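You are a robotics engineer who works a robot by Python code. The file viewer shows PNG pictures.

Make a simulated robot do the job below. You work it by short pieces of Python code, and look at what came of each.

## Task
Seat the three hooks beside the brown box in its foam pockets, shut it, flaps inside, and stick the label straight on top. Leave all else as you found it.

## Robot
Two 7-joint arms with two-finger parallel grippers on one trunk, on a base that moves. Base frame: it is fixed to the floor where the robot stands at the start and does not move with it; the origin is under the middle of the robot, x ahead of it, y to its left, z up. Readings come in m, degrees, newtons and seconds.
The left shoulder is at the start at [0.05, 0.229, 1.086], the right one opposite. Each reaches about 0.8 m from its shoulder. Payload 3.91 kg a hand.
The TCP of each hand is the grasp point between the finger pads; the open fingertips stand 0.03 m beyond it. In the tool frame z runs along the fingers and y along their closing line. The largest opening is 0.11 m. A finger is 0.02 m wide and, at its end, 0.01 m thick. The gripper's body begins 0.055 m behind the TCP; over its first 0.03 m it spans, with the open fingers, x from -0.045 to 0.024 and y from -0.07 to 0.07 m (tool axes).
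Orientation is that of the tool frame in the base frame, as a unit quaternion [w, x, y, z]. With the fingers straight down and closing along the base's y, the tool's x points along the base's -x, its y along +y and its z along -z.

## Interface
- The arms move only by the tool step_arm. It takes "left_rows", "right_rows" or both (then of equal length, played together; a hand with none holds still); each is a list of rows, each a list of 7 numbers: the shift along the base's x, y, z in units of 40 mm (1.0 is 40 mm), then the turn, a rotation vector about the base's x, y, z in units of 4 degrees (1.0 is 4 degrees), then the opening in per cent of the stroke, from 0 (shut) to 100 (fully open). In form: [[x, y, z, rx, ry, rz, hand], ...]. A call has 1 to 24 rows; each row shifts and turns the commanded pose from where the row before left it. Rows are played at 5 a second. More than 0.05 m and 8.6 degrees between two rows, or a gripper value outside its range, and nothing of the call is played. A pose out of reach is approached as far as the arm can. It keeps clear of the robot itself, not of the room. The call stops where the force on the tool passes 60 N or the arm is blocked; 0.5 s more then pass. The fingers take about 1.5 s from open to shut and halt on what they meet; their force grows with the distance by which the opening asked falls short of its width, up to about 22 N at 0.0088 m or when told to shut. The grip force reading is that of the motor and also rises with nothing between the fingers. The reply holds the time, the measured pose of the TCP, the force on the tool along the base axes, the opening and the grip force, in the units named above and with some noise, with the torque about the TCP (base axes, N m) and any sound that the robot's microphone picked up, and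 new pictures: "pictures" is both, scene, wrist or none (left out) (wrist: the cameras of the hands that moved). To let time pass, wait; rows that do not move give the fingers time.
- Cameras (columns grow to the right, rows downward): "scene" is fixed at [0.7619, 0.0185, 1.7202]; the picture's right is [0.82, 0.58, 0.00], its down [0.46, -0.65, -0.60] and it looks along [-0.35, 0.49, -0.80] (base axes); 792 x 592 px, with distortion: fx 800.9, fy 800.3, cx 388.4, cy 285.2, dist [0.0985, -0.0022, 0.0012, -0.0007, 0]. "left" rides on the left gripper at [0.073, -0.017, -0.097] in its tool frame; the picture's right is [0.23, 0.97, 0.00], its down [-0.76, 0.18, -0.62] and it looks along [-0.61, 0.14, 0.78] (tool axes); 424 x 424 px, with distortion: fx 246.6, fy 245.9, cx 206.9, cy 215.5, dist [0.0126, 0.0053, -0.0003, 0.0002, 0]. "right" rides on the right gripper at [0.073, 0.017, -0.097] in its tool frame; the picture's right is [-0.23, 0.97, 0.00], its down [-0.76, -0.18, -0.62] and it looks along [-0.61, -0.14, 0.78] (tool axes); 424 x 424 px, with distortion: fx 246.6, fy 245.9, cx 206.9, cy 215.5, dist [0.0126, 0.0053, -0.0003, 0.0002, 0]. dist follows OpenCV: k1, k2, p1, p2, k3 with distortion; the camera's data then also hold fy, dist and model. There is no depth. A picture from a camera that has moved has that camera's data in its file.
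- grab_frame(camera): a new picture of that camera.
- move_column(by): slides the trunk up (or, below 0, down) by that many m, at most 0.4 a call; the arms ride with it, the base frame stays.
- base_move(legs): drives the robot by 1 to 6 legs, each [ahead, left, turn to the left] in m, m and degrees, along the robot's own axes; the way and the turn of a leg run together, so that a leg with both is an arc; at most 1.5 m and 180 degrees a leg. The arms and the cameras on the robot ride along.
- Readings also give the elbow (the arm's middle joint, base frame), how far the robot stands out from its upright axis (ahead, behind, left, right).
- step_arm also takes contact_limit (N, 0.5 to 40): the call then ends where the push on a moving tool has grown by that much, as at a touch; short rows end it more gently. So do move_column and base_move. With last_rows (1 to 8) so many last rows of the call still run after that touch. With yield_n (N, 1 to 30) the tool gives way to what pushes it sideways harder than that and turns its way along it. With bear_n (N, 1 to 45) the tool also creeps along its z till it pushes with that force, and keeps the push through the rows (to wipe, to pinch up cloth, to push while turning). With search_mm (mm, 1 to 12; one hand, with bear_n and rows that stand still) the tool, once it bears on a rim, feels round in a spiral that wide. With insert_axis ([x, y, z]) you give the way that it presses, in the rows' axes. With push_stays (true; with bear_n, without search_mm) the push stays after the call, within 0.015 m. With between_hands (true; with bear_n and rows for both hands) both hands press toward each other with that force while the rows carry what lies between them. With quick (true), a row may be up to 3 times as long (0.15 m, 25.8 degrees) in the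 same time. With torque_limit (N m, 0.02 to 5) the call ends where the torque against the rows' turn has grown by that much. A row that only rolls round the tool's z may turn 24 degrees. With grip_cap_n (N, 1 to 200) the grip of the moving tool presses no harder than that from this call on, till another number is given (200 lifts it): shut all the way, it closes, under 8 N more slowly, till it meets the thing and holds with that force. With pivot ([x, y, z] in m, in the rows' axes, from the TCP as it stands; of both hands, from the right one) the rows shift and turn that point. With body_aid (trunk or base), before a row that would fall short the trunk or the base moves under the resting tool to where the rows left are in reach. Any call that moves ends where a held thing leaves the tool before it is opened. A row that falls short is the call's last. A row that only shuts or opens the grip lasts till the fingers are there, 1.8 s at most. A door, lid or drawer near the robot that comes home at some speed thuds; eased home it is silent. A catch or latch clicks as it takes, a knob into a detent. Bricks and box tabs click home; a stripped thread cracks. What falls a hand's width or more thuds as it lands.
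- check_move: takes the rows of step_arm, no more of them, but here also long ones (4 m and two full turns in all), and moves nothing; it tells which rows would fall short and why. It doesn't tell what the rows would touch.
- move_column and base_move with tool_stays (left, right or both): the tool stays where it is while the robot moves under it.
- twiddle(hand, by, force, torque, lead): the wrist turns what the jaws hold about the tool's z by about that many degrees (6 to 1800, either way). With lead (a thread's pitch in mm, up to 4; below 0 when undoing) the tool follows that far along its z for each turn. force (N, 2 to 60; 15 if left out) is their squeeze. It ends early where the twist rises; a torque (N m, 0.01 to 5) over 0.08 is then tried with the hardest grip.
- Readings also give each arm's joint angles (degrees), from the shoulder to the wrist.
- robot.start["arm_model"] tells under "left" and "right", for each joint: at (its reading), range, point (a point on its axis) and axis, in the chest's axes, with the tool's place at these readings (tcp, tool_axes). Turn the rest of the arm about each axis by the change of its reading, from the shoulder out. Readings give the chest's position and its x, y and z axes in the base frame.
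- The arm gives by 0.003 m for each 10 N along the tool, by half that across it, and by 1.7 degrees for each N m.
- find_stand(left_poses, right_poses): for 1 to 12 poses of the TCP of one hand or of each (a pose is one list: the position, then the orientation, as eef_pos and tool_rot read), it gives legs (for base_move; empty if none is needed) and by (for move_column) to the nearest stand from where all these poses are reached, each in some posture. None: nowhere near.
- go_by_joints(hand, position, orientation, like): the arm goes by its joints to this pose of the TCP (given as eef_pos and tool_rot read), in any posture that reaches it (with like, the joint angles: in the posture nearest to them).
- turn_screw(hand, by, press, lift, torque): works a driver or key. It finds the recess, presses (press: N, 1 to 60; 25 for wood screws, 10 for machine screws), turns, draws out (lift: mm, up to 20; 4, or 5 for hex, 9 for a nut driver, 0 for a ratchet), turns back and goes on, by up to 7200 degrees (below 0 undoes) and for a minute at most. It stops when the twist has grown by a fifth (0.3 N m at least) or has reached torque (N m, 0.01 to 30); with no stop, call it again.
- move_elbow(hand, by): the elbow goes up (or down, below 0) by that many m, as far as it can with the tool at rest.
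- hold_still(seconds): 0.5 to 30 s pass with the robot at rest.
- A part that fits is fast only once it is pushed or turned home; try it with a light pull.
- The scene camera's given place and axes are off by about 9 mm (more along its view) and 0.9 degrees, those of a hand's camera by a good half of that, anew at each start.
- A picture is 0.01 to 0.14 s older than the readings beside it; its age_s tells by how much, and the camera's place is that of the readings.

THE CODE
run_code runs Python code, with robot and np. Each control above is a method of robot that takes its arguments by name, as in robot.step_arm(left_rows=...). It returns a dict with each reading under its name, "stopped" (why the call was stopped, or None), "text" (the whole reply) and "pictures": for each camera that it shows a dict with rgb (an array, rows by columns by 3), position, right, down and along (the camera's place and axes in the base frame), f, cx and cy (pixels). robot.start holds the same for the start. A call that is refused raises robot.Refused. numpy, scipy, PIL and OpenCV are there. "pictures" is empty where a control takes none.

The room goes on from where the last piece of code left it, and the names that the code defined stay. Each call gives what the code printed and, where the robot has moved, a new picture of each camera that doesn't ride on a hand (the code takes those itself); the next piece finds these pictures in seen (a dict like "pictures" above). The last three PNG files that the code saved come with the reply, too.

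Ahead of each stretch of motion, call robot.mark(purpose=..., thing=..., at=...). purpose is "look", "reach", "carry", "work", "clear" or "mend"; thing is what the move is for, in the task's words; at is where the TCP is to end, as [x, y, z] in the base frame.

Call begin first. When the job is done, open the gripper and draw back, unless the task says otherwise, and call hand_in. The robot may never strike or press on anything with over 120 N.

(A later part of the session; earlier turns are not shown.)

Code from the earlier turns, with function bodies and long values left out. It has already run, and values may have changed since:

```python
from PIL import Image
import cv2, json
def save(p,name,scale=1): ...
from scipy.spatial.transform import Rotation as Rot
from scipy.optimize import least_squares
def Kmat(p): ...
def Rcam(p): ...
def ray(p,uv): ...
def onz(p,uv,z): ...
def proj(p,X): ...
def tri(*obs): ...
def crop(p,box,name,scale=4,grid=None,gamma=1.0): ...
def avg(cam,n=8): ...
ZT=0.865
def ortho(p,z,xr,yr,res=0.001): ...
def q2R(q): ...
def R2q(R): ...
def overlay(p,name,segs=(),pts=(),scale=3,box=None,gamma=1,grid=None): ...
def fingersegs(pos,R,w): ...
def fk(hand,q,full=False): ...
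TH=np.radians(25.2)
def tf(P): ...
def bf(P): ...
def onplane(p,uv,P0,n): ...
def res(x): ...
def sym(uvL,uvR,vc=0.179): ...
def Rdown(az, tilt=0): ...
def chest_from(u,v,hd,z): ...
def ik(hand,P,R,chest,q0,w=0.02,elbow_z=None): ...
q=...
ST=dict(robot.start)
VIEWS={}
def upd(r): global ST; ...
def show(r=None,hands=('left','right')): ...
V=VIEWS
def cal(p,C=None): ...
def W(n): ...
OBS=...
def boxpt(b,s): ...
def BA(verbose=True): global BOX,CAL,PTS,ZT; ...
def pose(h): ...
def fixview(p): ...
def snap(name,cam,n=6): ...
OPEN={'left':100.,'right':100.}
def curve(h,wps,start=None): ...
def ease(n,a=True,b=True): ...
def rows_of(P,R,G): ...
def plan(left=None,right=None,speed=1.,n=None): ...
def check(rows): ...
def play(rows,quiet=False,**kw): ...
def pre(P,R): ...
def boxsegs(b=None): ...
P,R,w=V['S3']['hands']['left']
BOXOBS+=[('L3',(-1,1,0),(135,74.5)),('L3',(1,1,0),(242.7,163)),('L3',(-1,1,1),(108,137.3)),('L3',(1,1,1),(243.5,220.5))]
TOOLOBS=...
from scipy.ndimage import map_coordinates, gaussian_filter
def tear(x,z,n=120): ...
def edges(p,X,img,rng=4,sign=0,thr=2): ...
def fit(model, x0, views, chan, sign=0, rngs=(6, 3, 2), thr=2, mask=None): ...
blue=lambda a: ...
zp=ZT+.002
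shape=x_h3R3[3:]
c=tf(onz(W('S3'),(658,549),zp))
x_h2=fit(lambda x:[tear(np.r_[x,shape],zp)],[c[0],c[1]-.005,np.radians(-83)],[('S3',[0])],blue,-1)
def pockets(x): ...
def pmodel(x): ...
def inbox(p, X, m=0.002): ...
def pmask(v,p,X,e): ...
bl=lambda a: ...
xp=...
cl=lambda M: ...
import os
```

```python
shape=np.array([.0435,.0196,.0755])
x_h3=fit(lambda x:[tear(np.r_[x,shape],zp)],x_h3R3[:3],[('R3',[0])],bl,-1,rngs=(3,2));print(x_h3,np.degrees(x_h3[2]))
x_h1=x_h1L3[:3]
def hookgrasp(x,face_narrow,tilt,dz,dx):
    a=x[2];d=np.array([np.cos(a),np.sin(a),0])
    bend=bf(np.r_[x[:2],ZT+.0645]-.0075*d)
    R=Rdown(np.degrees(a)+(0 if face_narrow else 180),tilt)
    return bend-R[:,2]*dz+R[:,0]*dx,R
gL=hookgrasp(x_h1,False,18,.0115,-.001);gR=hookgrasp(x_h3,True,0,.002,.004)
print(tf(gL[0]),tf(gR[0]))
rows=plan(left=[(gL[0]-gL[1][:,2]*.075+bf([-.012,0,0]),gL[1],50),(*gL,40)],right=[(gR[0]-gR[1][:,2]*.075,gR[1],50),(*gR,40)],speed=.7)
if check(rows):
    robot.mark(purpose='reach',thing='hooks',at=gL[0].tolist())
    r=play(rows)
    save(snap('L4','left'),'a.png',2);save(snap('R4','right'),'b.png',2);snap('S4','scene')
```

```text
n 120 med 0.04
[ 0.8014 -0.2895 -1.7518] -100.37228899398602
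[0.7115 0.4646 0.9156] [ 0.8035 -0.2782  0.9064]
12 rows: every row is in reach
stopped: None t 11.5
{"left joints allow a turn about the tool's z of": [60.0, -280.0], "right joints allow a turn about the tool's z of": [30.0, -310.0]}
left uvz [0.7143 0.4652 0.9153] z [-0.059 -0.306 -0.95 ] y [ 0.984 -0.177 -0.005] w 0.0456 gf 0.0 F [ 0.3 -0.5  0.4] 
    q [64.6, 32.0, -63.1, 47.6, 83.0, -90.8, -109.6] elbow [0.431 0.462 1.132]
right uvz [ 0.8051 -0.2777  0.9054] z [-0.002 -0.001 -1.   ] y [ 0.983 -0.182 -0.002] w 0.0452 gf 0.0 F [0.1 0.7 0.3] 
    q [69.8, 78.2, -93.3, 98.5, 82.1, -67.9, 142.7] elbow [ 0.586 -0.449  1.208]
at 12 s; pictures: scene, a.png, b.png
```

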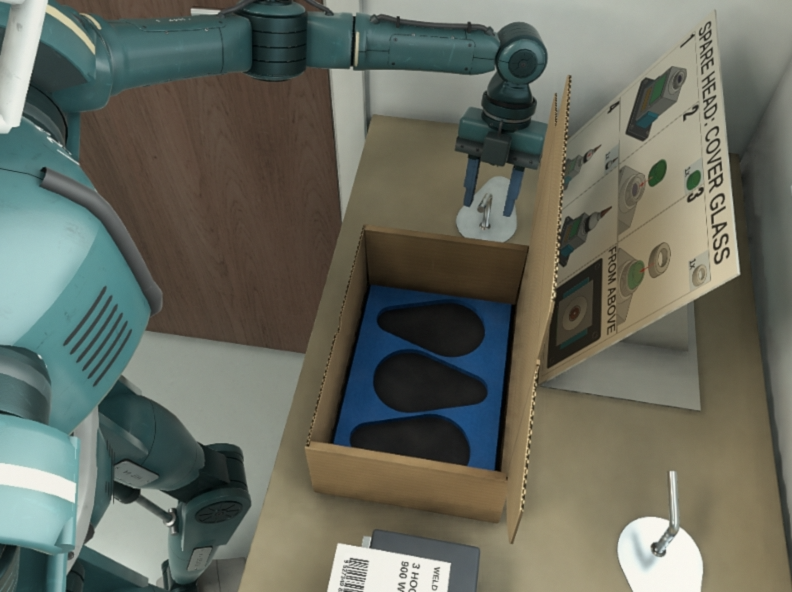

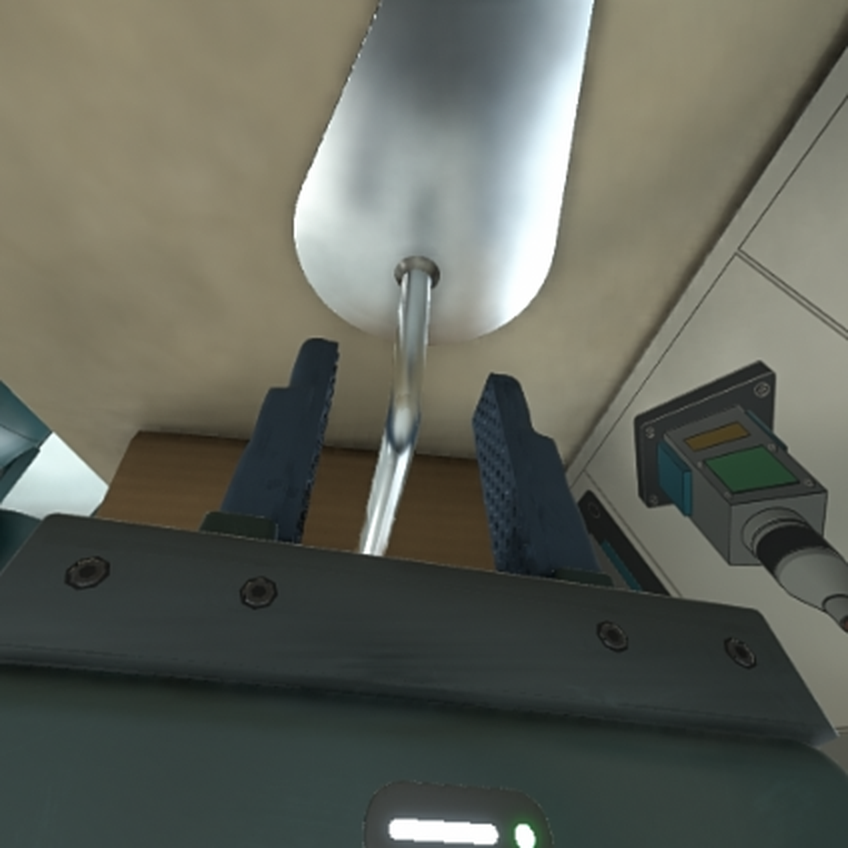

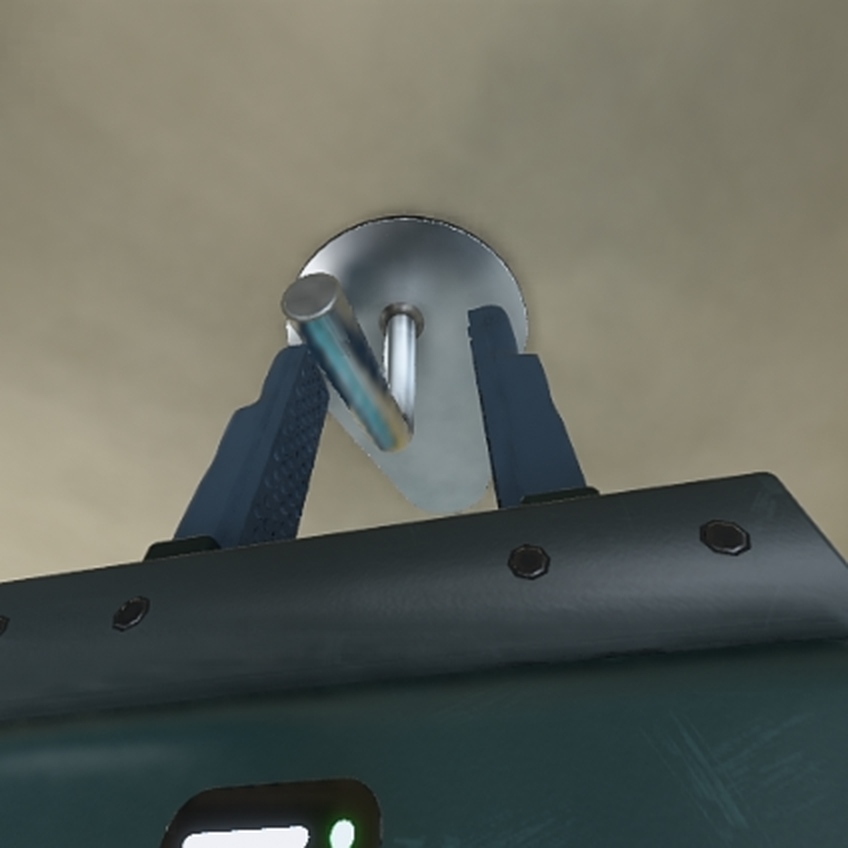

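```python
def grip(**k):
    kw={a:k.pop(a) for a in list(k) if a not in('left','right')}
    return play({h:np.array([[0,0,0,0,0,0,g]],float) for h,g in k.items()},**kw)
r=grip(left=0,right=0)
snap('L5','left');snap('R5','right');snap('S5','scene')
gray=lambda a:a.mean(-1)
def fmask(v,p,X,e):
    h=VIEWS[v]['cam']
    if h=='scene': return np.ones(len(X),bool)
    P,R,w=VIEWS[v]['hands'][h];ok=np.ones(len(X),bool)
    for s in(1,-1):
        c=np.array([P+R@[x,s*(w/2+y),z] for x in(-.012,.012) for y in(-.003,.02) for z in(.033,-.05)])
        hull=cv2.convexHull(proj(p,c).astype(np.float32))
        ok&=np.array([cv2.pointPolygonTest(hull,(float(a),float(b)),False)<0 for a,b in e])
    ok&=e[:,1]<(250+.135*e[:,0] if h=='left' else 286-.145*e[:,0])
    return ok
for v,x0 in(('L4',x_h1),('L5',x_h1),('R4',x_h3),('R5',x_h3)):
    x=fit(lambda x:[tear(np.r_[x,shape],zp)],x0,[(v,[0])],bl,-1,rngs=(6,3,2),mask=fmask);print(v,x,x-x0)
    if v[1]=='5': overlay(W(v),'a.png' if v[0]=='L' else 'b.png',cl([tear(np.r_[x,shape],zp)]),box=(100,0,330,290),scale=3)
```

```text
stopped: None t 12.5
{'left_mean force': [0.02, 0.03, 0.03], 'right_mean force': [0.04, -0.39, -0.15], "left joints allow a turn about the tool's z of": [60.0, -280.0], "right joints allow a turn about the tool's z of": [30.0, -310.0]}
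left uvz [0.7141 0.4658 0.9153] z [-0.059 -0.306 -0.95 ] y [ 0.984 -0.177 -0.005] w 0.0098 gf 21.5 F [-0.2 -0.4  0.5] 
    q [64.6, 32.1, -63.1, 47.6, 83.0, -90.8, -109.6] elbow [0.431 0.462 1.132]
right uvz [ 0.8051 -0.2776  0.9055] z [-0.002 -0.001 -1.   ] y [ 0.983 -0.182 -0.002] w 0.0096 gf 21.9 F [ 0.6 -0.7 -1.2] 
    q [69.8, 78.2, -93.3, 98.5, 82.1, -67.9, 142.8] elbow [ 0.588 -0.45   1.213]
n 82 med 0.24
L4 [0.7142 0.4707 1.389 ] [ 0.0018  0.0013 -0.0024]
n 80 med 0.23
L5 [0.7155 0.4707 1.3996] [0.0032 0.0013 0.0082]
n 60 med 0.04
R4 [ 0.8018 -0.2911 -1.744 ] [ 0.0004 -0.0015  0.0078]
n 66 med 0.01
R5 [ 0.8021 -0.2911 -1.7561] [ 0.0007 -0.0015 -0.0042]
at 13 s; pictures: scene, a.png, b.png
```

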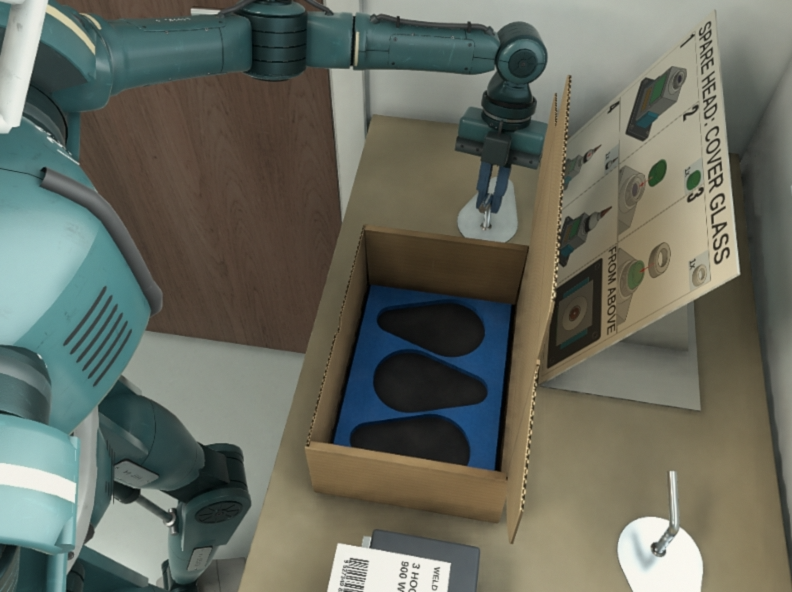

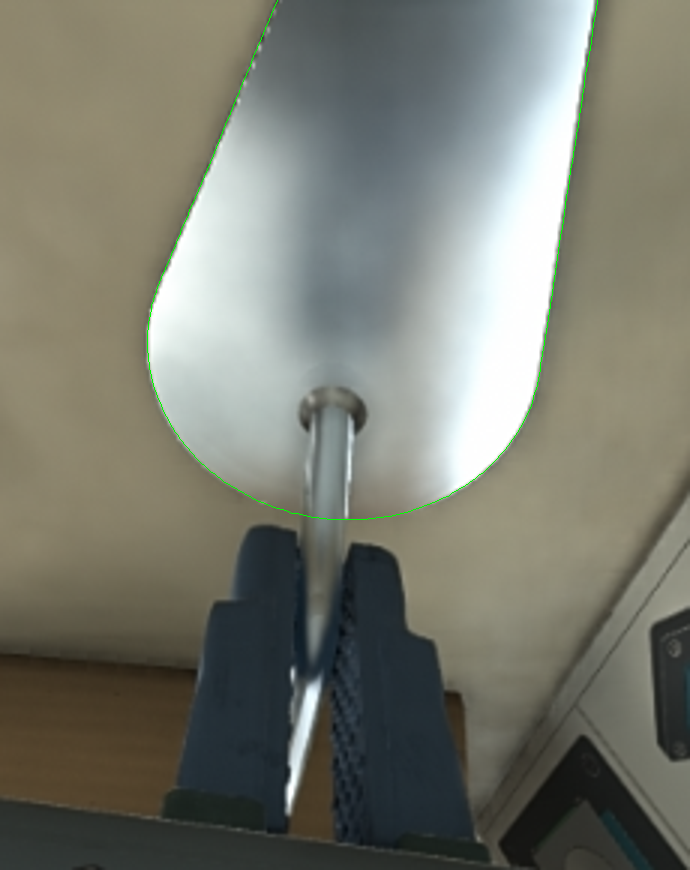

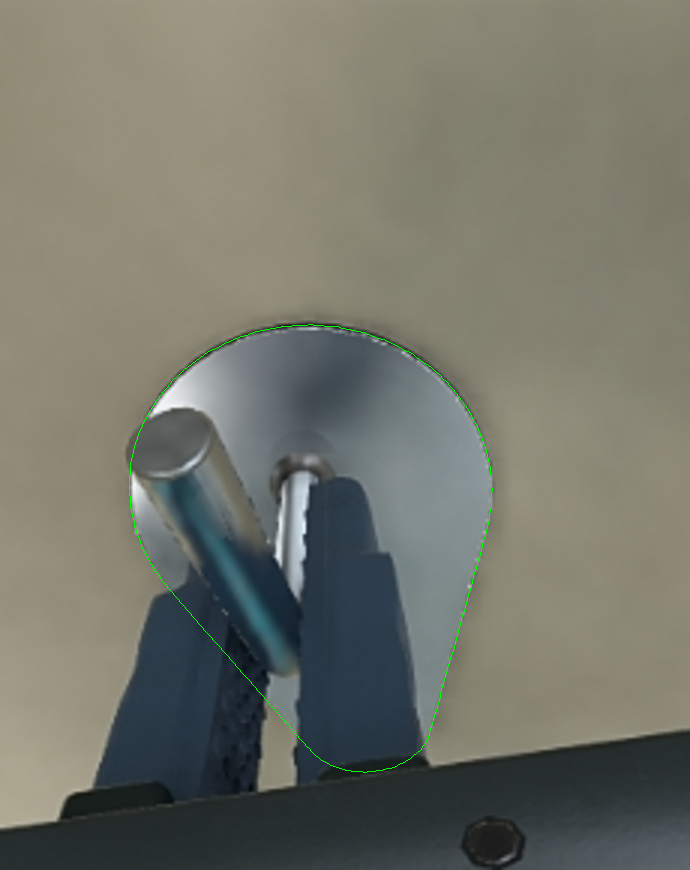

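```python
def plateT(x,z): return bf([x[0],x[1],z]),Rot.from_euler('z',x[2]+TH).as_matrix()
INH={}
for v,h,x0 in(('L5','left',x_h1),('R5','right',x_h3)):
    x=fit(lambda x:[tear(np.r_[x,shape],zp)],x0,[(v,[0])],bl,-1,rngs=(6,3,2),mask=fmask)
    P,R,w=V[v]['hands'][h];Pp,Rp=plateT(x,zp);INH[h]=(R.T@(Pp-P),R.T@Rp);print(INH[h])
def toolfor(h,x,z):
    Pp,Rp=plateT(x,z);t,Rr=INH[h];R=Rp@Rr.T;return Pp-R@t,R
PK=pockets(xp);ZF=xp[8]
tL=toolfor('left',PK[0],ZF+.012);print(tf(tL[0]))
up=np.array([0,0,1.])
P,R=pose('left')
rows=plan(left=[(P+bf([-.002,.008,.05]),R),(bf([.68,.465,1.055]),Rdown(-92,18)),(bf([.675,.36,1.08]),Rdown(-45,18)),(np.r_[tL[0][:2],1.06],tL[1]),tL],speed=.9)
if check(rows):
    robot.mark(purpose='carry',thing='hook',at=tL[0].tolist())
    r=play(rows)
    save(snap('L6','left'),'a.png',2);snap('S6','scene')
```

```text
n 80 med 0.23
(array([0.0281, 0.0005, 0.068 ]), array([[ 0.9501, -0.0049, -0.312 ],
       [-0.0067, -1.    , -0.0046],
       [-0.3119,  0.0065, -0.9501]]))
n 66 med 0.01
(array([-0.0136, -0.    ,  0.0633]), array([[-1.    , -0.002 , -0.0012],
       [-0.002 ,  1.    , -0.0016],
       [ 0.0012, -0.0016, -1.    ]]))
[0.6878 0.2696 0.9413]
22 rows: every row is in reach
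stopped: None t 17.5
{"left joints allow a turn about the tool's z of": [230.0, -180.0]}
left uvz [0.6838 0.2681 0.9393] z [ 0.313 -0.007 -0.95 ] y [0.023 1.    0.001] w 0.0097 gf 21.5 F [-0.1  0.  -2. ] 
    q [56.5, 36.4, -71.4, 107.2, 51.4, -81.8, 43.8] elbow [0.397 0.471 1.099]
at 17 s; pictures: scene, a.png
```

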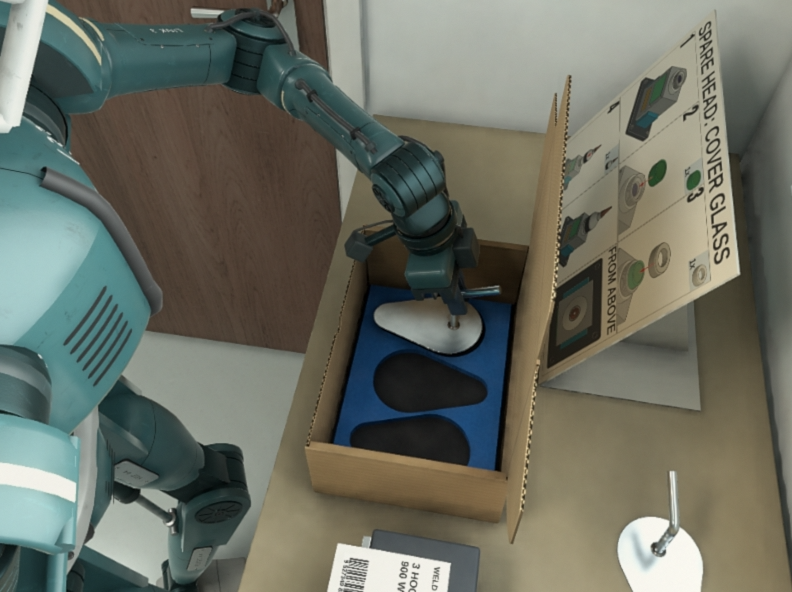

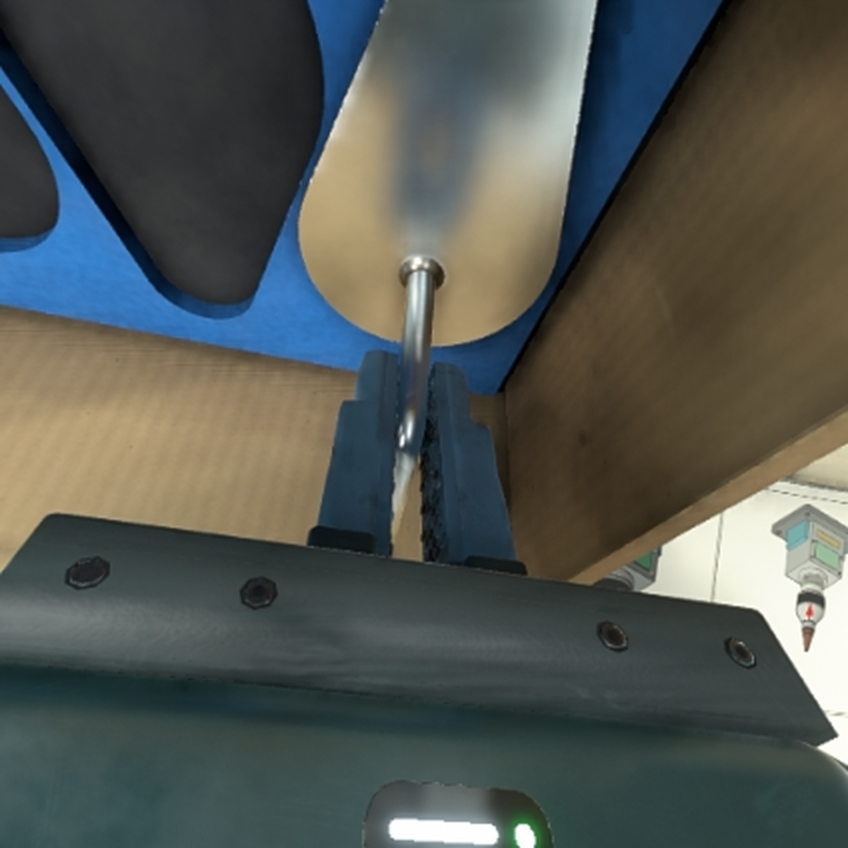

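```python
def tear6(x):
    X=tear(np.r_[0,0,x[2],shape],0)
    return X@Rot.from_rotvec(bf([x[4],x[5],0])).as_matrix().T+bf([x[0],x[1],x[3]])
def regview(v,idx,extra=None):
    # shift the hand view so that the visible pockets match the model
    m=lambda d:[X+bf(d) for X in pmodel(xp)]
    def mk(v,p,X,e):
        t=np.roll(X,-1,0)-np.roll(X,1,0);n=np.c_[t[:,1],-t[:,0],0*t[:,0]];n/=np.linalg.norm(n,axis=1)[:,None]
        ok=inbox(p,X)&fmask(v,p,X,e)
        if extra: ok&=extra(v,p,X,e)
        return ok
    d=fit(m,[0,0,0],[(v,idx)],lambda a:np.sqrt(np.clip(bl(a),0,None))*0+bl(a),1,rngs=(4,2,2),mask=mk);print('pockets seen shifted by',d)
    return d
d6=regview('L6',[1,2])
x0=np.r_[PK[0][:3],ZF+.011,0,0]
red=lambda a:a[...,0].astype(float)
xa=fit(lambda x:[tear6(x)],x0,[('L6',[0])],red,-1,rngs=(8,4,2),mask=fmask);print('hand only',xa)
V['L6c']=dict(V['L6']);V['L6c']['position']=V['L6']['position']-bf(d6)
smask=lambda v,p,X,e:fmask(v,p,X,e)&(~((e[:,1]<312)&(e[:,0]>415)) if v[0]=='S' else True)
xb=fit(lambda x:[tear6(x)],x0,[('L6c',[0]),('S6',[0])],red,-1,rngs=(8,4,2),mask=smask);print('both',xb,xb-x0)
xs=fit(lambda d:[X+bf([*d,0]) for X in pmodel(xp)],[0,0],[('S6',[1,2])],bl,1,mask=pmask);print('box moved',xs)
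overlay(W('L6c'),'a.png',cl(pmodel(xp)+[tear6(xb)]),box=(0,0,330,220),scale=4)
overlay(W('S6'),'b.png',cl(pmodel(xp)+[tear6(xb)]),box=(350,270,520,380),scale=7)
```

```text
n 99 med 0.25
pockets seen shifted by [ 0.0017  0.0011 -0.0002]
n 90 med 0.03
hand only [ 0.6786  0.2688  3.1248  0.8659 -0.0031  0.0025]
n 181 med 0.25
both [0.6775 0.2674 3.1199 0.8657 0.0161 0.0032] [-0.0048 -0.0025 -0.006  -0.0012  0.0161  0.0032]
n 61 med 0.01
box moved [-0.0001 -0.    ]
at 17 s; pictures: a.png, b.png
```

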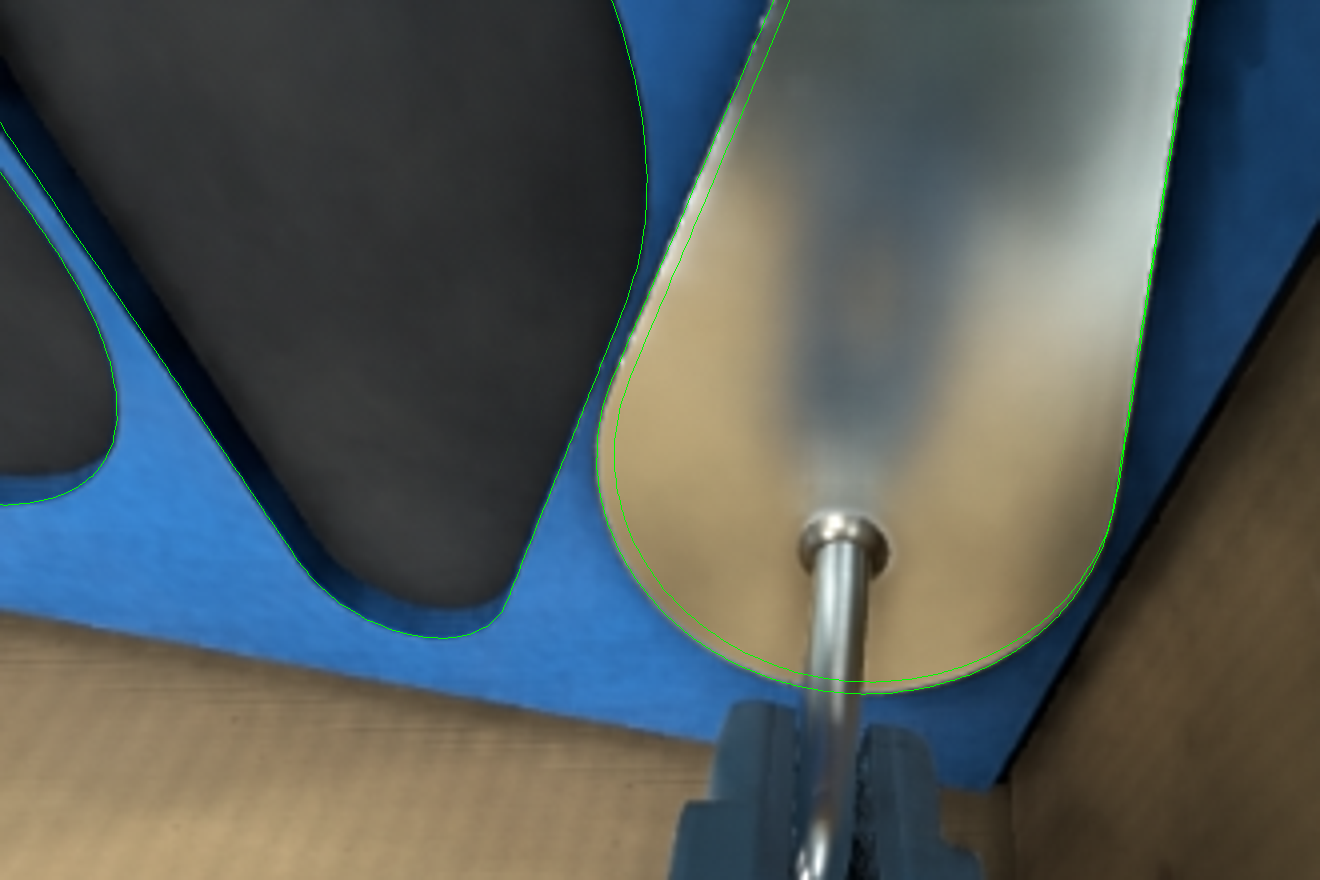

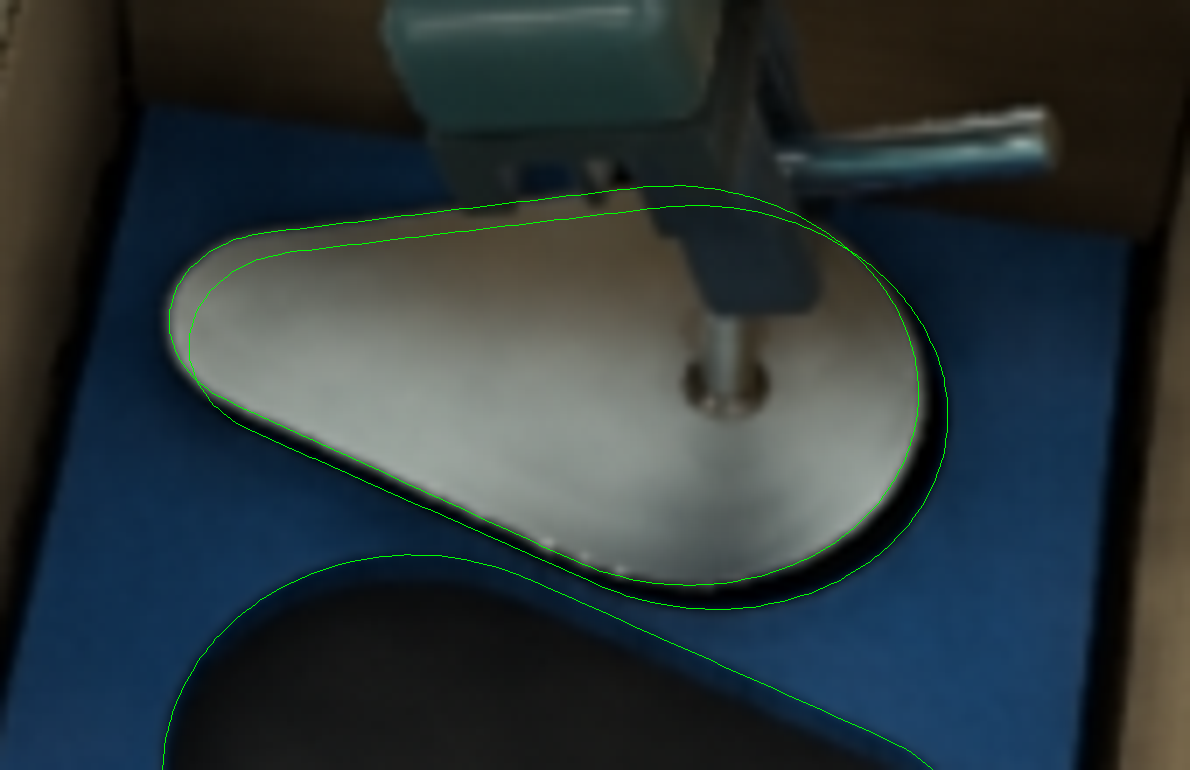

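```python
def nudge(h,d,rot=(0,0,0),n=1,g=None,**kw):
    row=np.r_[bf(d)/.04/n,bf(rot)/4/n,OPEN[h] if g is None else g]
    return play({h:np.array([row]*n)},**kw)
def measure(h,k,tag,z0,idx,sm=None,chan=red):
    v=h[0].upper()+tag;s='S'+tag;snap(v,h);snap(s,'scene')
    d=regview(v,idx) if idx else np.zeros(3)
    V[v+'c']=dict(V[v]);V[v+'c']['position']=V[v]['position']-bf(d)
    x0=np.r_[PK[k][:3],z0,0,0]
    xa=fit(lambda x:[tear6(np.r_[x,0,0])],x0[:4],[(v+'c',[0])],chan,-1,rngs=(8,4,2),mask=fmask);print('hand',xa-x0[:4],xa[3]-ZF)
    if sm:
        xa=fit(lambda x:[tear6(np.r_[x,0,0])],xa,[(v+'c',[0]),(s,[0])],chan,-1,rngs=(4,2),mask=sm);print('both',xa-x0[:4],xa[3]-ZF)
    xb=np.r_[xa,0,0]
    overlay(W(v+'c'),'a.png',cl(pmodel(xp)+[tear6(xb)]),box=(0,0,424,290),scale=3)
    return xa
r=nudge('left',[.0049,.0023,-.004],(0,0,.2),2)
x=measure('left',0,'7',ZF+.006,[1,2],smask)
```

```text
stopped: None t 18.1
{"left joints allow a turn about the tool's z of": [230.0, -180.0]}
left uvz [0.6904 0.2724 0.9357] z [ 0.311 -0.006 -0.95 ] y [0.023 1.    0.001] w 0.0097 gf 21.9 F [ 0.2  0.2 -1.9] 
    q [56.6, 35.9, -71.4, 105.2, 51.6, -81.2, 42.6] elbow [0.399 0.468 1.103]
n 84 med 0.22
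pockets seen shifted by [ 0.0018  0.0016 -0.0013]
n 88 med 0.03
hand [ 0.0013  0.0009 -0.0024  0.0014] 0.007402641942129029
n 177 med 0.23
both [ 0.0017  0.0008 -0.0055  0.0011] 0.007134630470966741
at 18 s; pictures: scene, a.png
```

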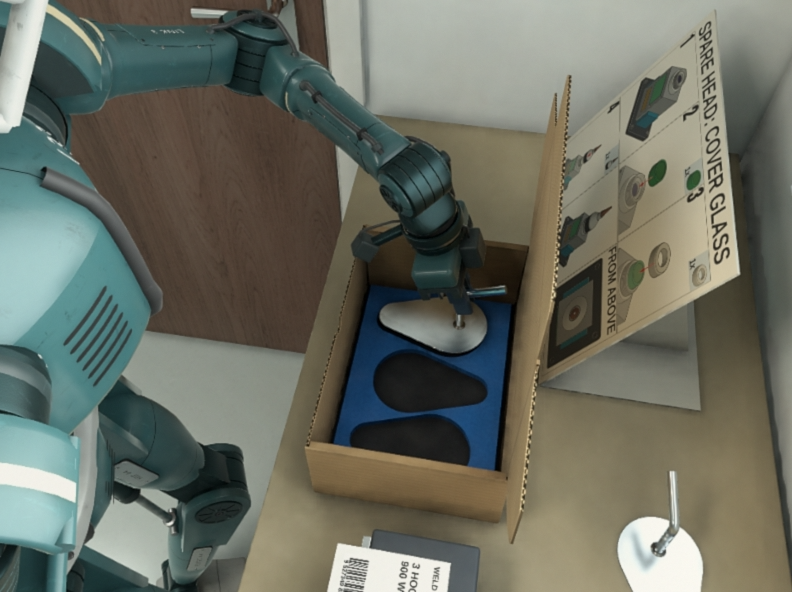

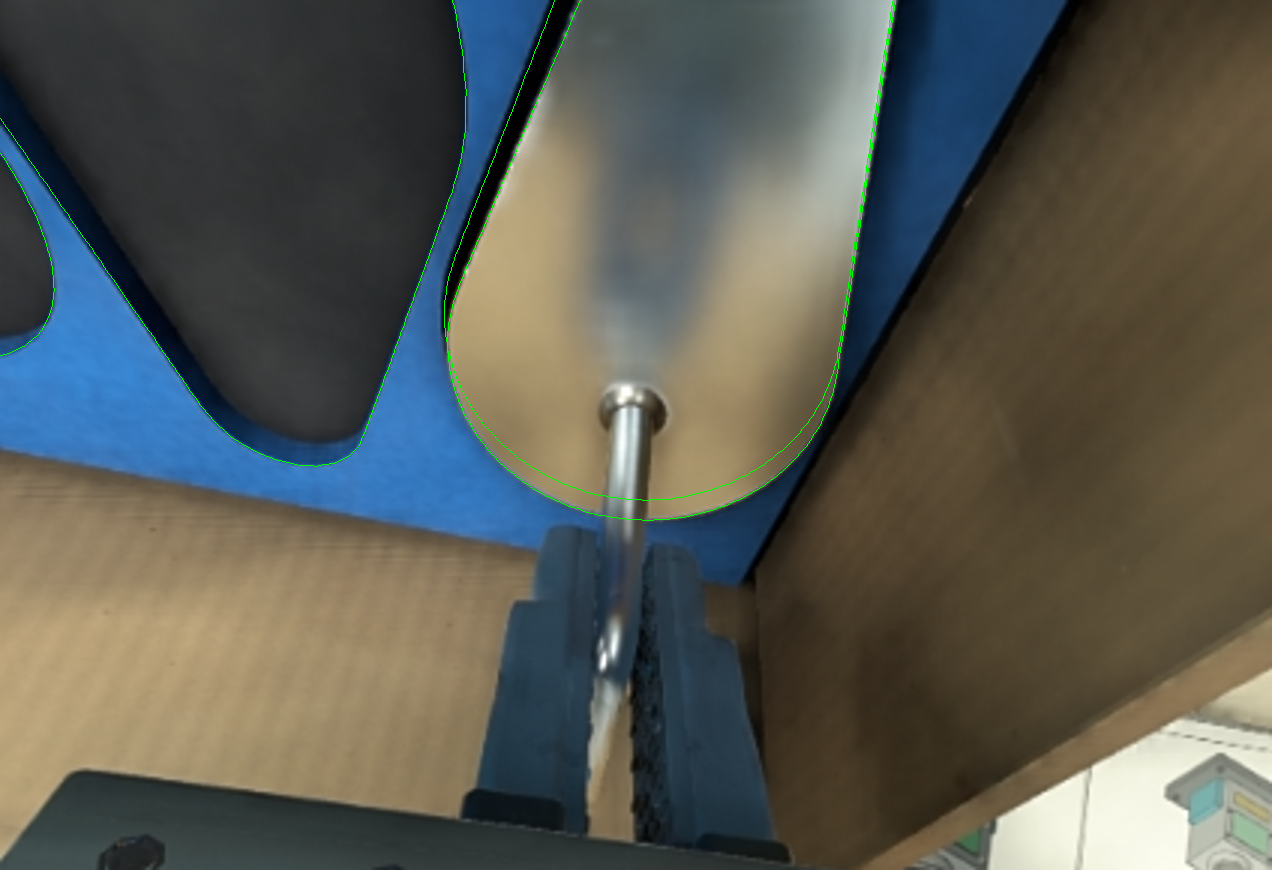

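```python
def lower(h,d,rz=0,depth=.016,lim=5):
    rows=[np.r_[bf([d[0],d[1],-.001])/.04,0,0,rz/4,0]]+[[0,0,-.002/.04,0,0,0,0]]*int(round(depth/.002))
    return play({h:np.array(rows,float)},contact_limit=lim)
robot.mark(purpose='carry',thing='hook',at=(pose('left')[0]-up*.013).tolist())
r=lower('left',[-.0014,-.0008],.2);print(r['text'][:300])
x=measure('left',0,'8',ZF-.004,[1,2],smask)
```

```text
stopped: stopped in row 7 (left hand): the force on the tool changed by as much as was asked; the commanded pose now lies on the row's line, as far along as the tool got t 19.9
{"left joints allow a turn about the tool's z of": [230.0, -180.0], 'stopped in row 7 (left hand)': "the force on the tool changed by as much as was asked; the commanded pose now lies on the row's line, as far along as the tool got"}
left uvz [0.6894 0.2713 0.9314] z [ 0.313 -0.003 -0.95 ] y [0.013 1.    0.001] w 0.0097 gf 22.2 F [-0.5  0.6  1.4] 
    q [56.9, 36.1, -72.7, 105.2, 51.3, -80.0, 43.7] elbow [0.401 0.467 1.099]
time: 19.9
left_eef_pos: [0.508, 0.5388, 0.9311]
left_tool_rot: [0.155, -0.209, 0.965, 0.034]
left_contact_force: [-0.7, 0.3, 1.4]
left_wrist_torque: [0.01, -0.05, 0.03]
left_gripper_width: 0.0097
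left_finger_force: 22.2
left_joint angles: [56.9, 36.1, -72.7, 105.2, 51.3, -80.0, 43.7]
left_elbow: [0
n 82 med 0.25
pockets seen shifted by [ 0.0023  0.0006 -0.0001]
n 88 med 0.04
hand [0.0005 0.0006 0.0075 0.0061] 0.0021416238324369896
n 179 med 0.25
both [0.0009 0.0006 0.0071 0.0058] 0.0018077251050945264
at 20 s; pictures: scene, a.png
```

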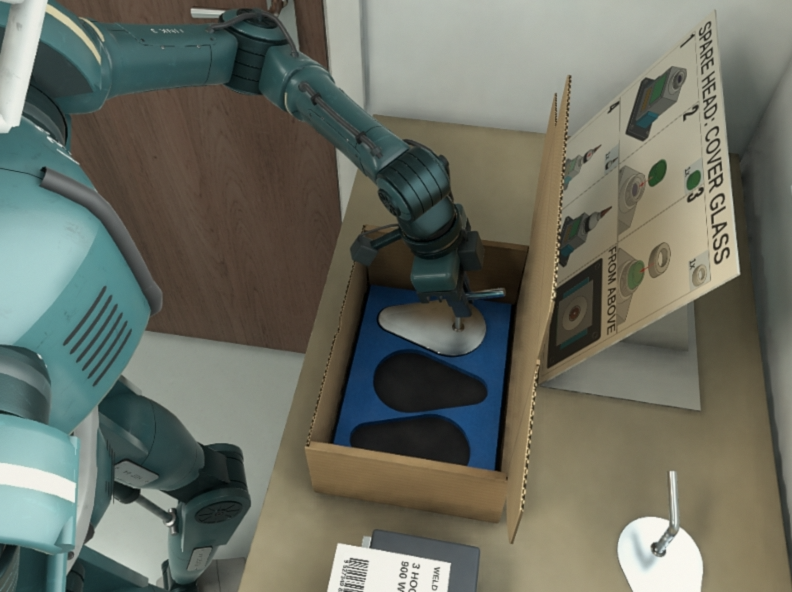

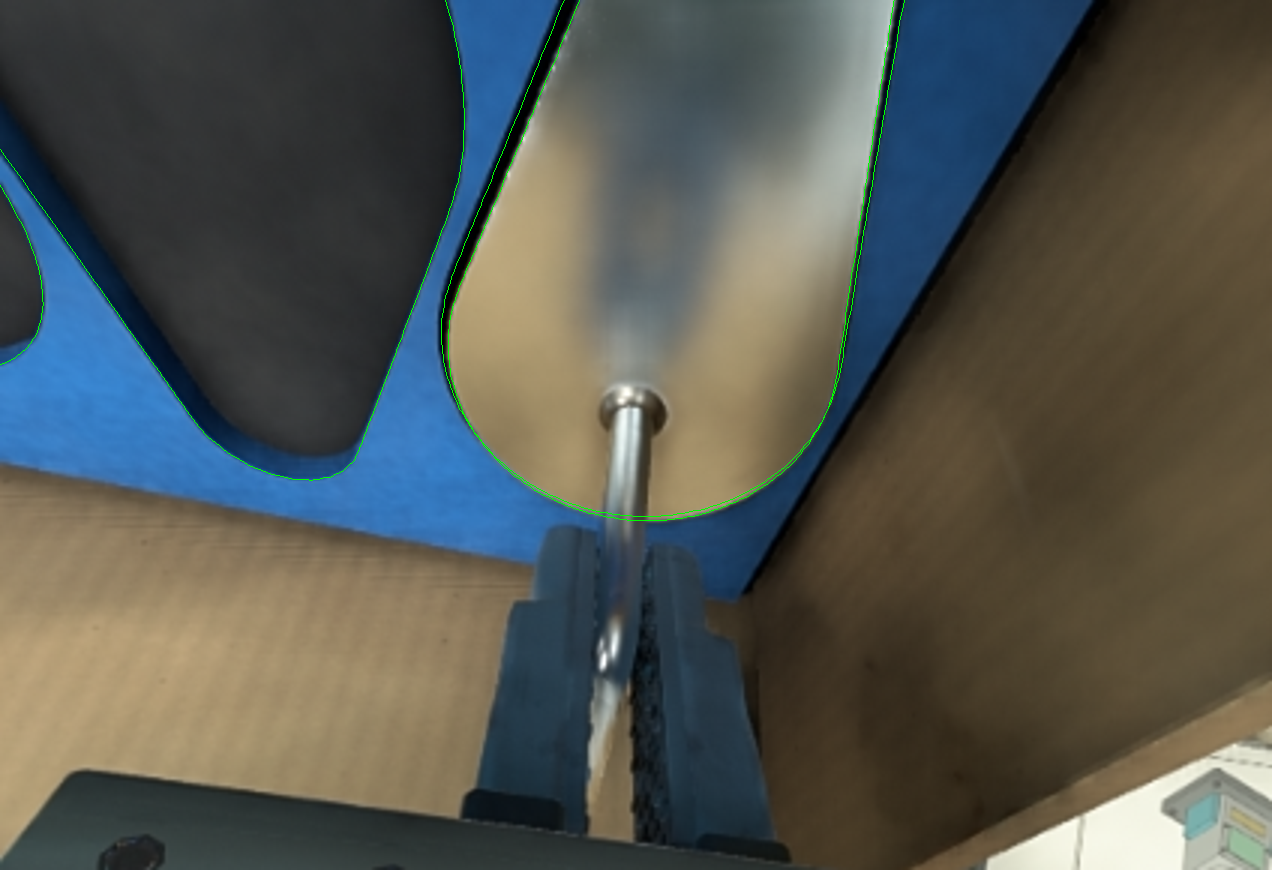

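```python
rows=[np.r_[bf([-.0013,-.0006,0])/.04,0,0,-.3/4,0],[0]*7]+[[0,0,-.0015/.04,0,0,0,0]]*8
r=play({'left':np.array(rows,float)},contact_limit=6);print(tf(r['left_wrist_torque']))
x=measure('left',0,'9',ZF-.003,[1,2],smask)
```

```text
stopped: None t 22.1
{"left joints allow a turn about the tool's z of": [240.0, -180.0]}
left uvz [0.6894 0.2704 0.9222] z [ 0.308 -0.012 -0.951] y [ 0.025  1.    -0.004] w 0.0097 gf 22.3 F [ 1.1 -1.   2.8] 
    q [56.0, 35.8, -73.1, 104.4, 50.7, -79.0, 43.1] elbow [0.4   0.468 1.099]
[-0.0452  0.0213  0.01  ]
n 82 med 0.25
pockets seen shifted by [ 0.0025  0.0011 -0.0001]
n 89 med 0.21
hand [ 0.0003 -0.0009 -0.0044 -0.0043] -0.007304109756781307
n 173 med 0.25
both [ 0.0002 -0.0008 -0.0054 -0.004 ] -0.007032831462372435
at 22 s; pictures: scene, a.png
```

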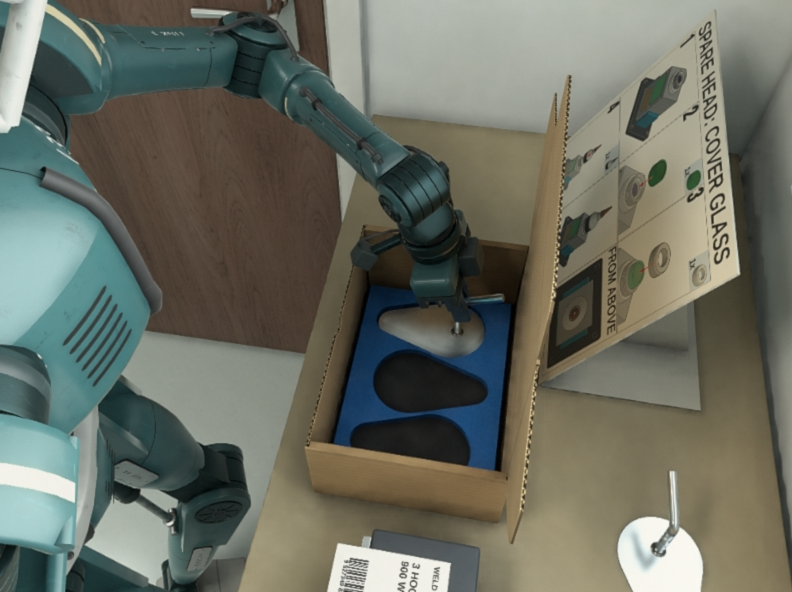

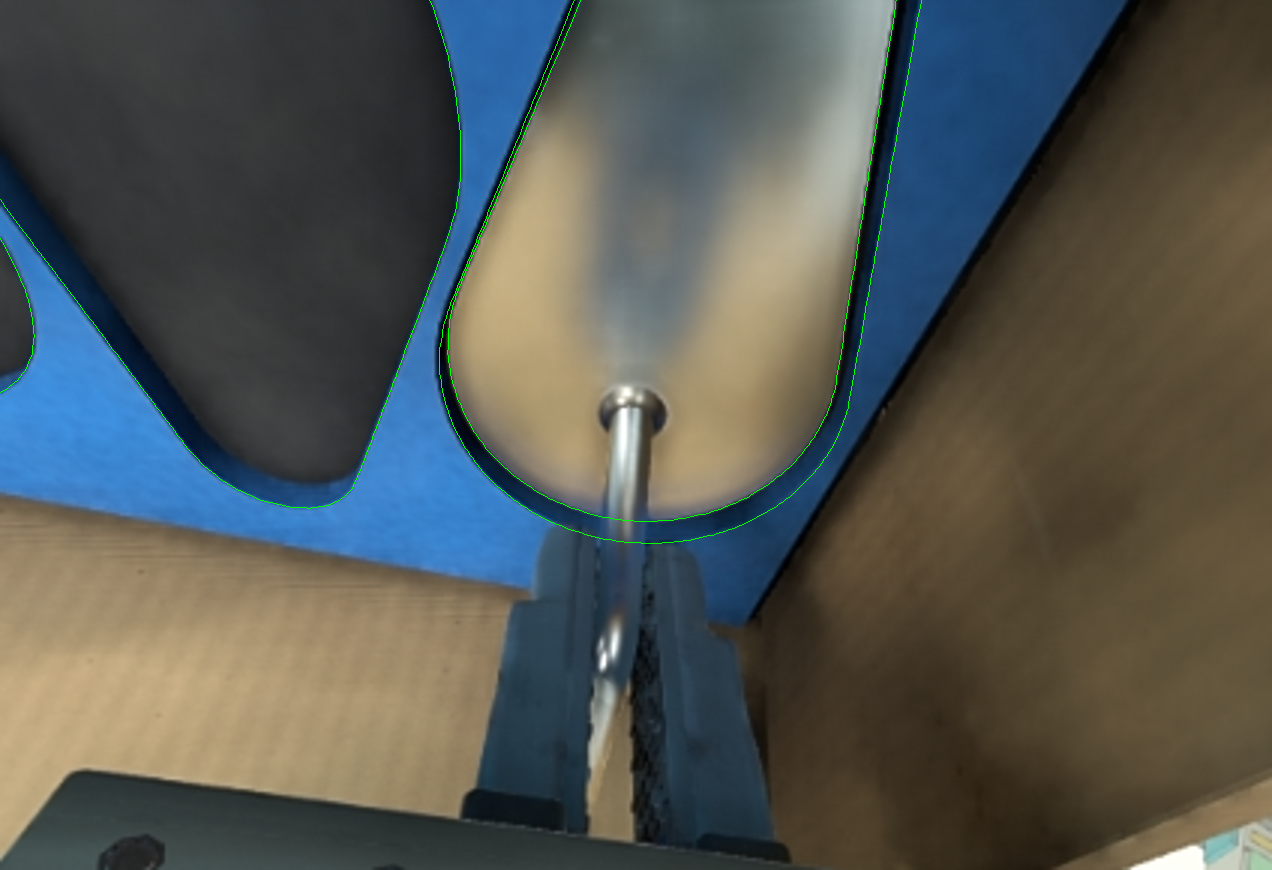

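```python
def chest(): return np.array(ST['chest position']),np.array(ST['chest axes']).T
Wc=W('S9')
def symW(p,uvL,uvR):
    a=BOX[2];ev=np.array([-np.sin(a),np.cos(a),0]);eu=np.array([np.cos(a),np.sin(a),0]);c=np.r_[BOX[:2],0]
    f=lambda x:np.r_[proj(p,bf(c+eu*x[0]+ev*x[2]+up*x[1]))-uvL,proj(p,bf(c+eu*x[0]-ev*x[2]+up*x[1]))-uvR]
    o=least_squares(f,[.1,1.1,.15]);return o.x,o.fun.round(1)
print('wing top',symW(Wc,(555,92),(522,510)));print('flap top',symW(Wc,(569,75),(552,301)))
from matplotlib.path import Path as MPath
LIDPOLY=np.array([(.03,.84),(.03,.96),(-.03,.97),(-.069,1.0),(-.069,1.125),(.04,1.168),(.05,1.24),(.317,1.24),(.326,1.168),(.435,1.125),(.435,1.0),(.39,.97),(.337,.96),(.337,.84)])
def lid_dist(Q):
    d=max(0,-cv2.pointPolygonTest((LIDPOLY*1000).astype(np.float32),(float(Q[1]*1000),float(Q[2]*1000)),True))/1000
    return np.hypot(d,Q[0]-(.7625+.0153*(Q[1]-.183)))
def arm_clear(h,q,ch=None):
    C,RC=ch or chest();pts=[tf(C+RC@p) for p in fk(h,q,True)[2]]
    return min(lid_dist(Q) for a,b in((1,3),(3,5)) for Q in np.linspace(pts[a],pts[b],20)),pts[3]
def simulate(h,rows,q=None,start=None,ch=None,every=2):
    P,R=start or pose(h);q=np.array(ST[h+'_joint angles'] if q is None else q);ch=ch or chest()
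    for i,x in enumerate(rows):
        P=P+x[:3]*.04;R=Rot.from_rotvec(np.radians(x[3:6]*4)).as_matrix()@R
        q,e,el,wr=ik(h,P,R,ch,q)
        if i%every==every-1 or i==len(rows)-1: print(i,tf(P).round(3),q.round(0),round(e,1),'elbow',el.round(3),'lid',round(arm_clear(h,q,ch)[0],3))
    return q
# test of the predictor on the last left carry
simulate('left',rows_of(*curve('left',[(bf([.712,.474,.965]),gL[1]),(bf([.68,.465,1.055]),Rdown(-92,18)),(bf([.675,.36,1.08]),Rdown(-45,18)),(np.r_[tL[0][:2],1.06],tL[1]),tL],gL)[1](ease(22))),q=[64.6,32.1,-63.1,47.6,83,-90.8,-109.6],start=gL,every=30)
tR=toolfor('right',PK[1],ZF+.008);print(tf(tR[0]))
P,R=pose('right')
wR=[(P+bf([-.003,0,.05]),R),(bf([.74,-.24,1.04]),Rdown(-85)),(bf([.645,-.10,1.06]),Rdown(-55)),(bf([.625,.08,1.06]),Rdown(-18)),(np.r_[tR[0][:2],1.05],tR[1]),tR]
rows=plan(right=wR,speed=.9)
q=simulate('right',rows['right'])
for ez in (1.0,1.05,1.1,1.15,1.2,1.25):
    qq=ik('right',*tR,chest(),q,elbow_z=ez)[0];print(qq.round(0),arm_clear('right',qq))
```

```text
wing top (array([0.1049, 1.1173, 0.247 ]), array([ 0.6,  0.1, -0.4, -0. ]))
flap top (array([0.1049, 1.2334, 0.1306]), array([-0.2, -0. ,  0.1,  0. ]))
Traceback (most recent call last):
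  File "code26", line 9, in <module>
    from matplotlib.path import Path as MPath
ModuleNotFoundError: No module named 'matplotlib'
at 22 s; pictures: none, as the robot has not moved
```

```python
LIDPOLY=np.array([(.03,.84),(.03,.96),(-.03,.97),(-.064,1.0),(-.064,1.118),(.04,1.165),(.052,1.234),(.314,1.234),(.326,1.165),(.430,1.118),(.430,1.0),(.39,.97),(.337,.96),(.337,.84)])
def lid_dist(Q):
    d=max(0,-cv2.pointPolygonTest((LIDPOLY*1000).astype(np.float32),(float(Q[1]*1000),float(Q[2]*1000)),True))/1000
    return np.hypot(d,Q[0]-(.764+.0153*(Q[1]-.183)))
def arm_clear(h,q,ch=None):
    C,RC=ch or chest();pts=[tf(C+RC@p) for p in fk(h,q,True)[2]]
    return min(lid_dist(Q) for a,b in((1,3),(3,5)) for Q in np.linspace(pts[a],pts[b],20)),pts[3]
def simulate(h,rows,q=None,start=None,ch=None,every=2):
    P,R=start or pose(h);q=np.array(ST[h+'_joint angles'] if q is None else q);ch=ch or chest()
    for i,x in enumerate(rows):
        P=P+x[:3]*.04;R=Rot.from_rotvec(np.radians(x[3:6]*4)).as_matrix()@R
        q,e,el,wr=ik(h,P,R,ch,q)
        if i%every==every-1 or i==len(rows)-1: print(i,tf(P).round(3),q.round(0),round(e,1),'elbow',el.round(3),'lid',round(arm_clear(h,q,ch)[0],3))
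    return q
simulate('left',rows_of(*curve('left',[(bf([.712,.474,.965]),gL[1]),(bf([.68,.465,1.055]),Rdown(-92,18)),(bf([.675,.36,1.08]),Rdown(-45,18)),(np.r_[tL[0][:2],1.06],tL[1]),tL],gL)[1](ease(22))),q=[64.6,32.1,-63.1,47.6,83,-90.8,-109.6],start=gL,every=30)
tR=toolfor('right',PK[1],ZF+.008);print(tf(tR[0]))
P,R=pose('right')
wR=[(P+bf([-.003,0,.05]),R),(bf([.74,-.24,1.04]),Rdown(-85)),(bf([.645,-.10,1.06]),Rdown(-55)),(bf([.625,.08,1.06]),Rdown(-18)),(np.r_[tR[0][:2],1.05],tR[1]),tR]
rows=plan(right=wR,speed=.9)
q=simulate('right',rows['right'])
for ez in (1.0,1.05,1.1,1.15,1.2,1.25):
    qq=ik('right',*tR,chest(),q,elbow_z=ez)[0];print(qq.round(0),arm_clear('right',qq))
```

```text
21 [0.688 0.27  0.941] [ 55.  35. -68. 106.  51. -83.  42.] 0.0 elbow [0.399 0.464 1.095] lid 0.137
[0.627  0.1849 0.9271]
1 [ 0.802 -0.278  0.955] [ 74.  82. -90. 103.  84. -75. 143.] 0.0 elbow [ 0.575 -0.459  1.223] lid 0.22
3 [ 0.764 -0.257  1.023] [ 80.  86. -85. 116.  87. -86. 140.] 0.0 elbow [ 0.554 -0.472  1.236] lid 0.215
5 [ 0.715 -0.216  1.048] [ 83.  86. -83. 128.  89. -90. 140.] 0.0 elbow [ 0.556 -0.471  1.238] lid 0.198
7 [ 0.666 -0.151  1.058] [ 84.  77. -82. 137.  91. -92. 146.] 0.0 elbow [ 0.599 -0.443  1.235] lid 0.181
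9 [ 0.642 -0.084  1.06 ] [ 85.  61. -83. 138.  91. -94. 149.] 0.0 elbow [ 0.658 -0.384  1.23 ] lid 0.175
11 [ 0.632 -0.022  1.06 ] [ 86.  46. -84. 133.  90. -94. 145.] 0.0 elbow [ 0.698 -0.315  1.227] lid 0.15
13 [0.626 0.042 1.06 ] [ 86.  33. -84. 124.  89. -95. 137.] 0.0 elbow [ 0.717 -0.243  1.226] lid 0.133
15 [0.625 0.12  1.059] [ 87.  18. -86. 110.  89. -94. 125.] 0.0 elbow [ 0.719 -0.165  1.227] lid 0.108
17 [0.627 0.185 1.049] [ 87.   7. -87.  96.  87. -93. 110.] 0.0 elbow [ 0.707 -0.104  1.225] lid 0.094
19 [0.627 0.185 0.986] [ 81.   7. -92.  95.  81. -87. 109.] 0.0 elbow [ 0.704 -0.105  1.193] lid 0.092
21 [0.627 0.185 0.927] [ 76.   6. -97.  91.  76. -82. 108.] 0.0 elbow [ 0.697 -0.104  1.163] lid 0.081
[  38.   -4.  -54.   91.   31. -115.   84.] (np.float64(0.13720261432309067), array([ 0.5844, -0.091 ,  1.0061]))
[  51.    3.  -69.   91.   50. -105.   96.] (np.float64(0.12208212308271599), array([ 0.64  , -0.1078,  1.0512]))
[ 63.   6. -82.  91.  63. -95. 103.] (np.float64(0.09209828912541222), array([ 0.6743, -0.1112,  1.1006]))
[ 73.   6. -94.  91.  73. -85. 107.] (np.float64(0.07966039559630927), array([ 0.6936, -0.106 ,  1.1501]))
[  83.    5. -105.   91.   83.  -75.  110.] (np.float64(0.08749010667430106), array([ 0.7011, -0.0941,  1.1998]))
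[  93.    1. -116.   91.   93.  -64.  110.] (np.float64(0.09401538571146749), array([ 0.6967, -0.0756,  1.2494]))
at 22 s; pictures: none, as the robot has not moved
```

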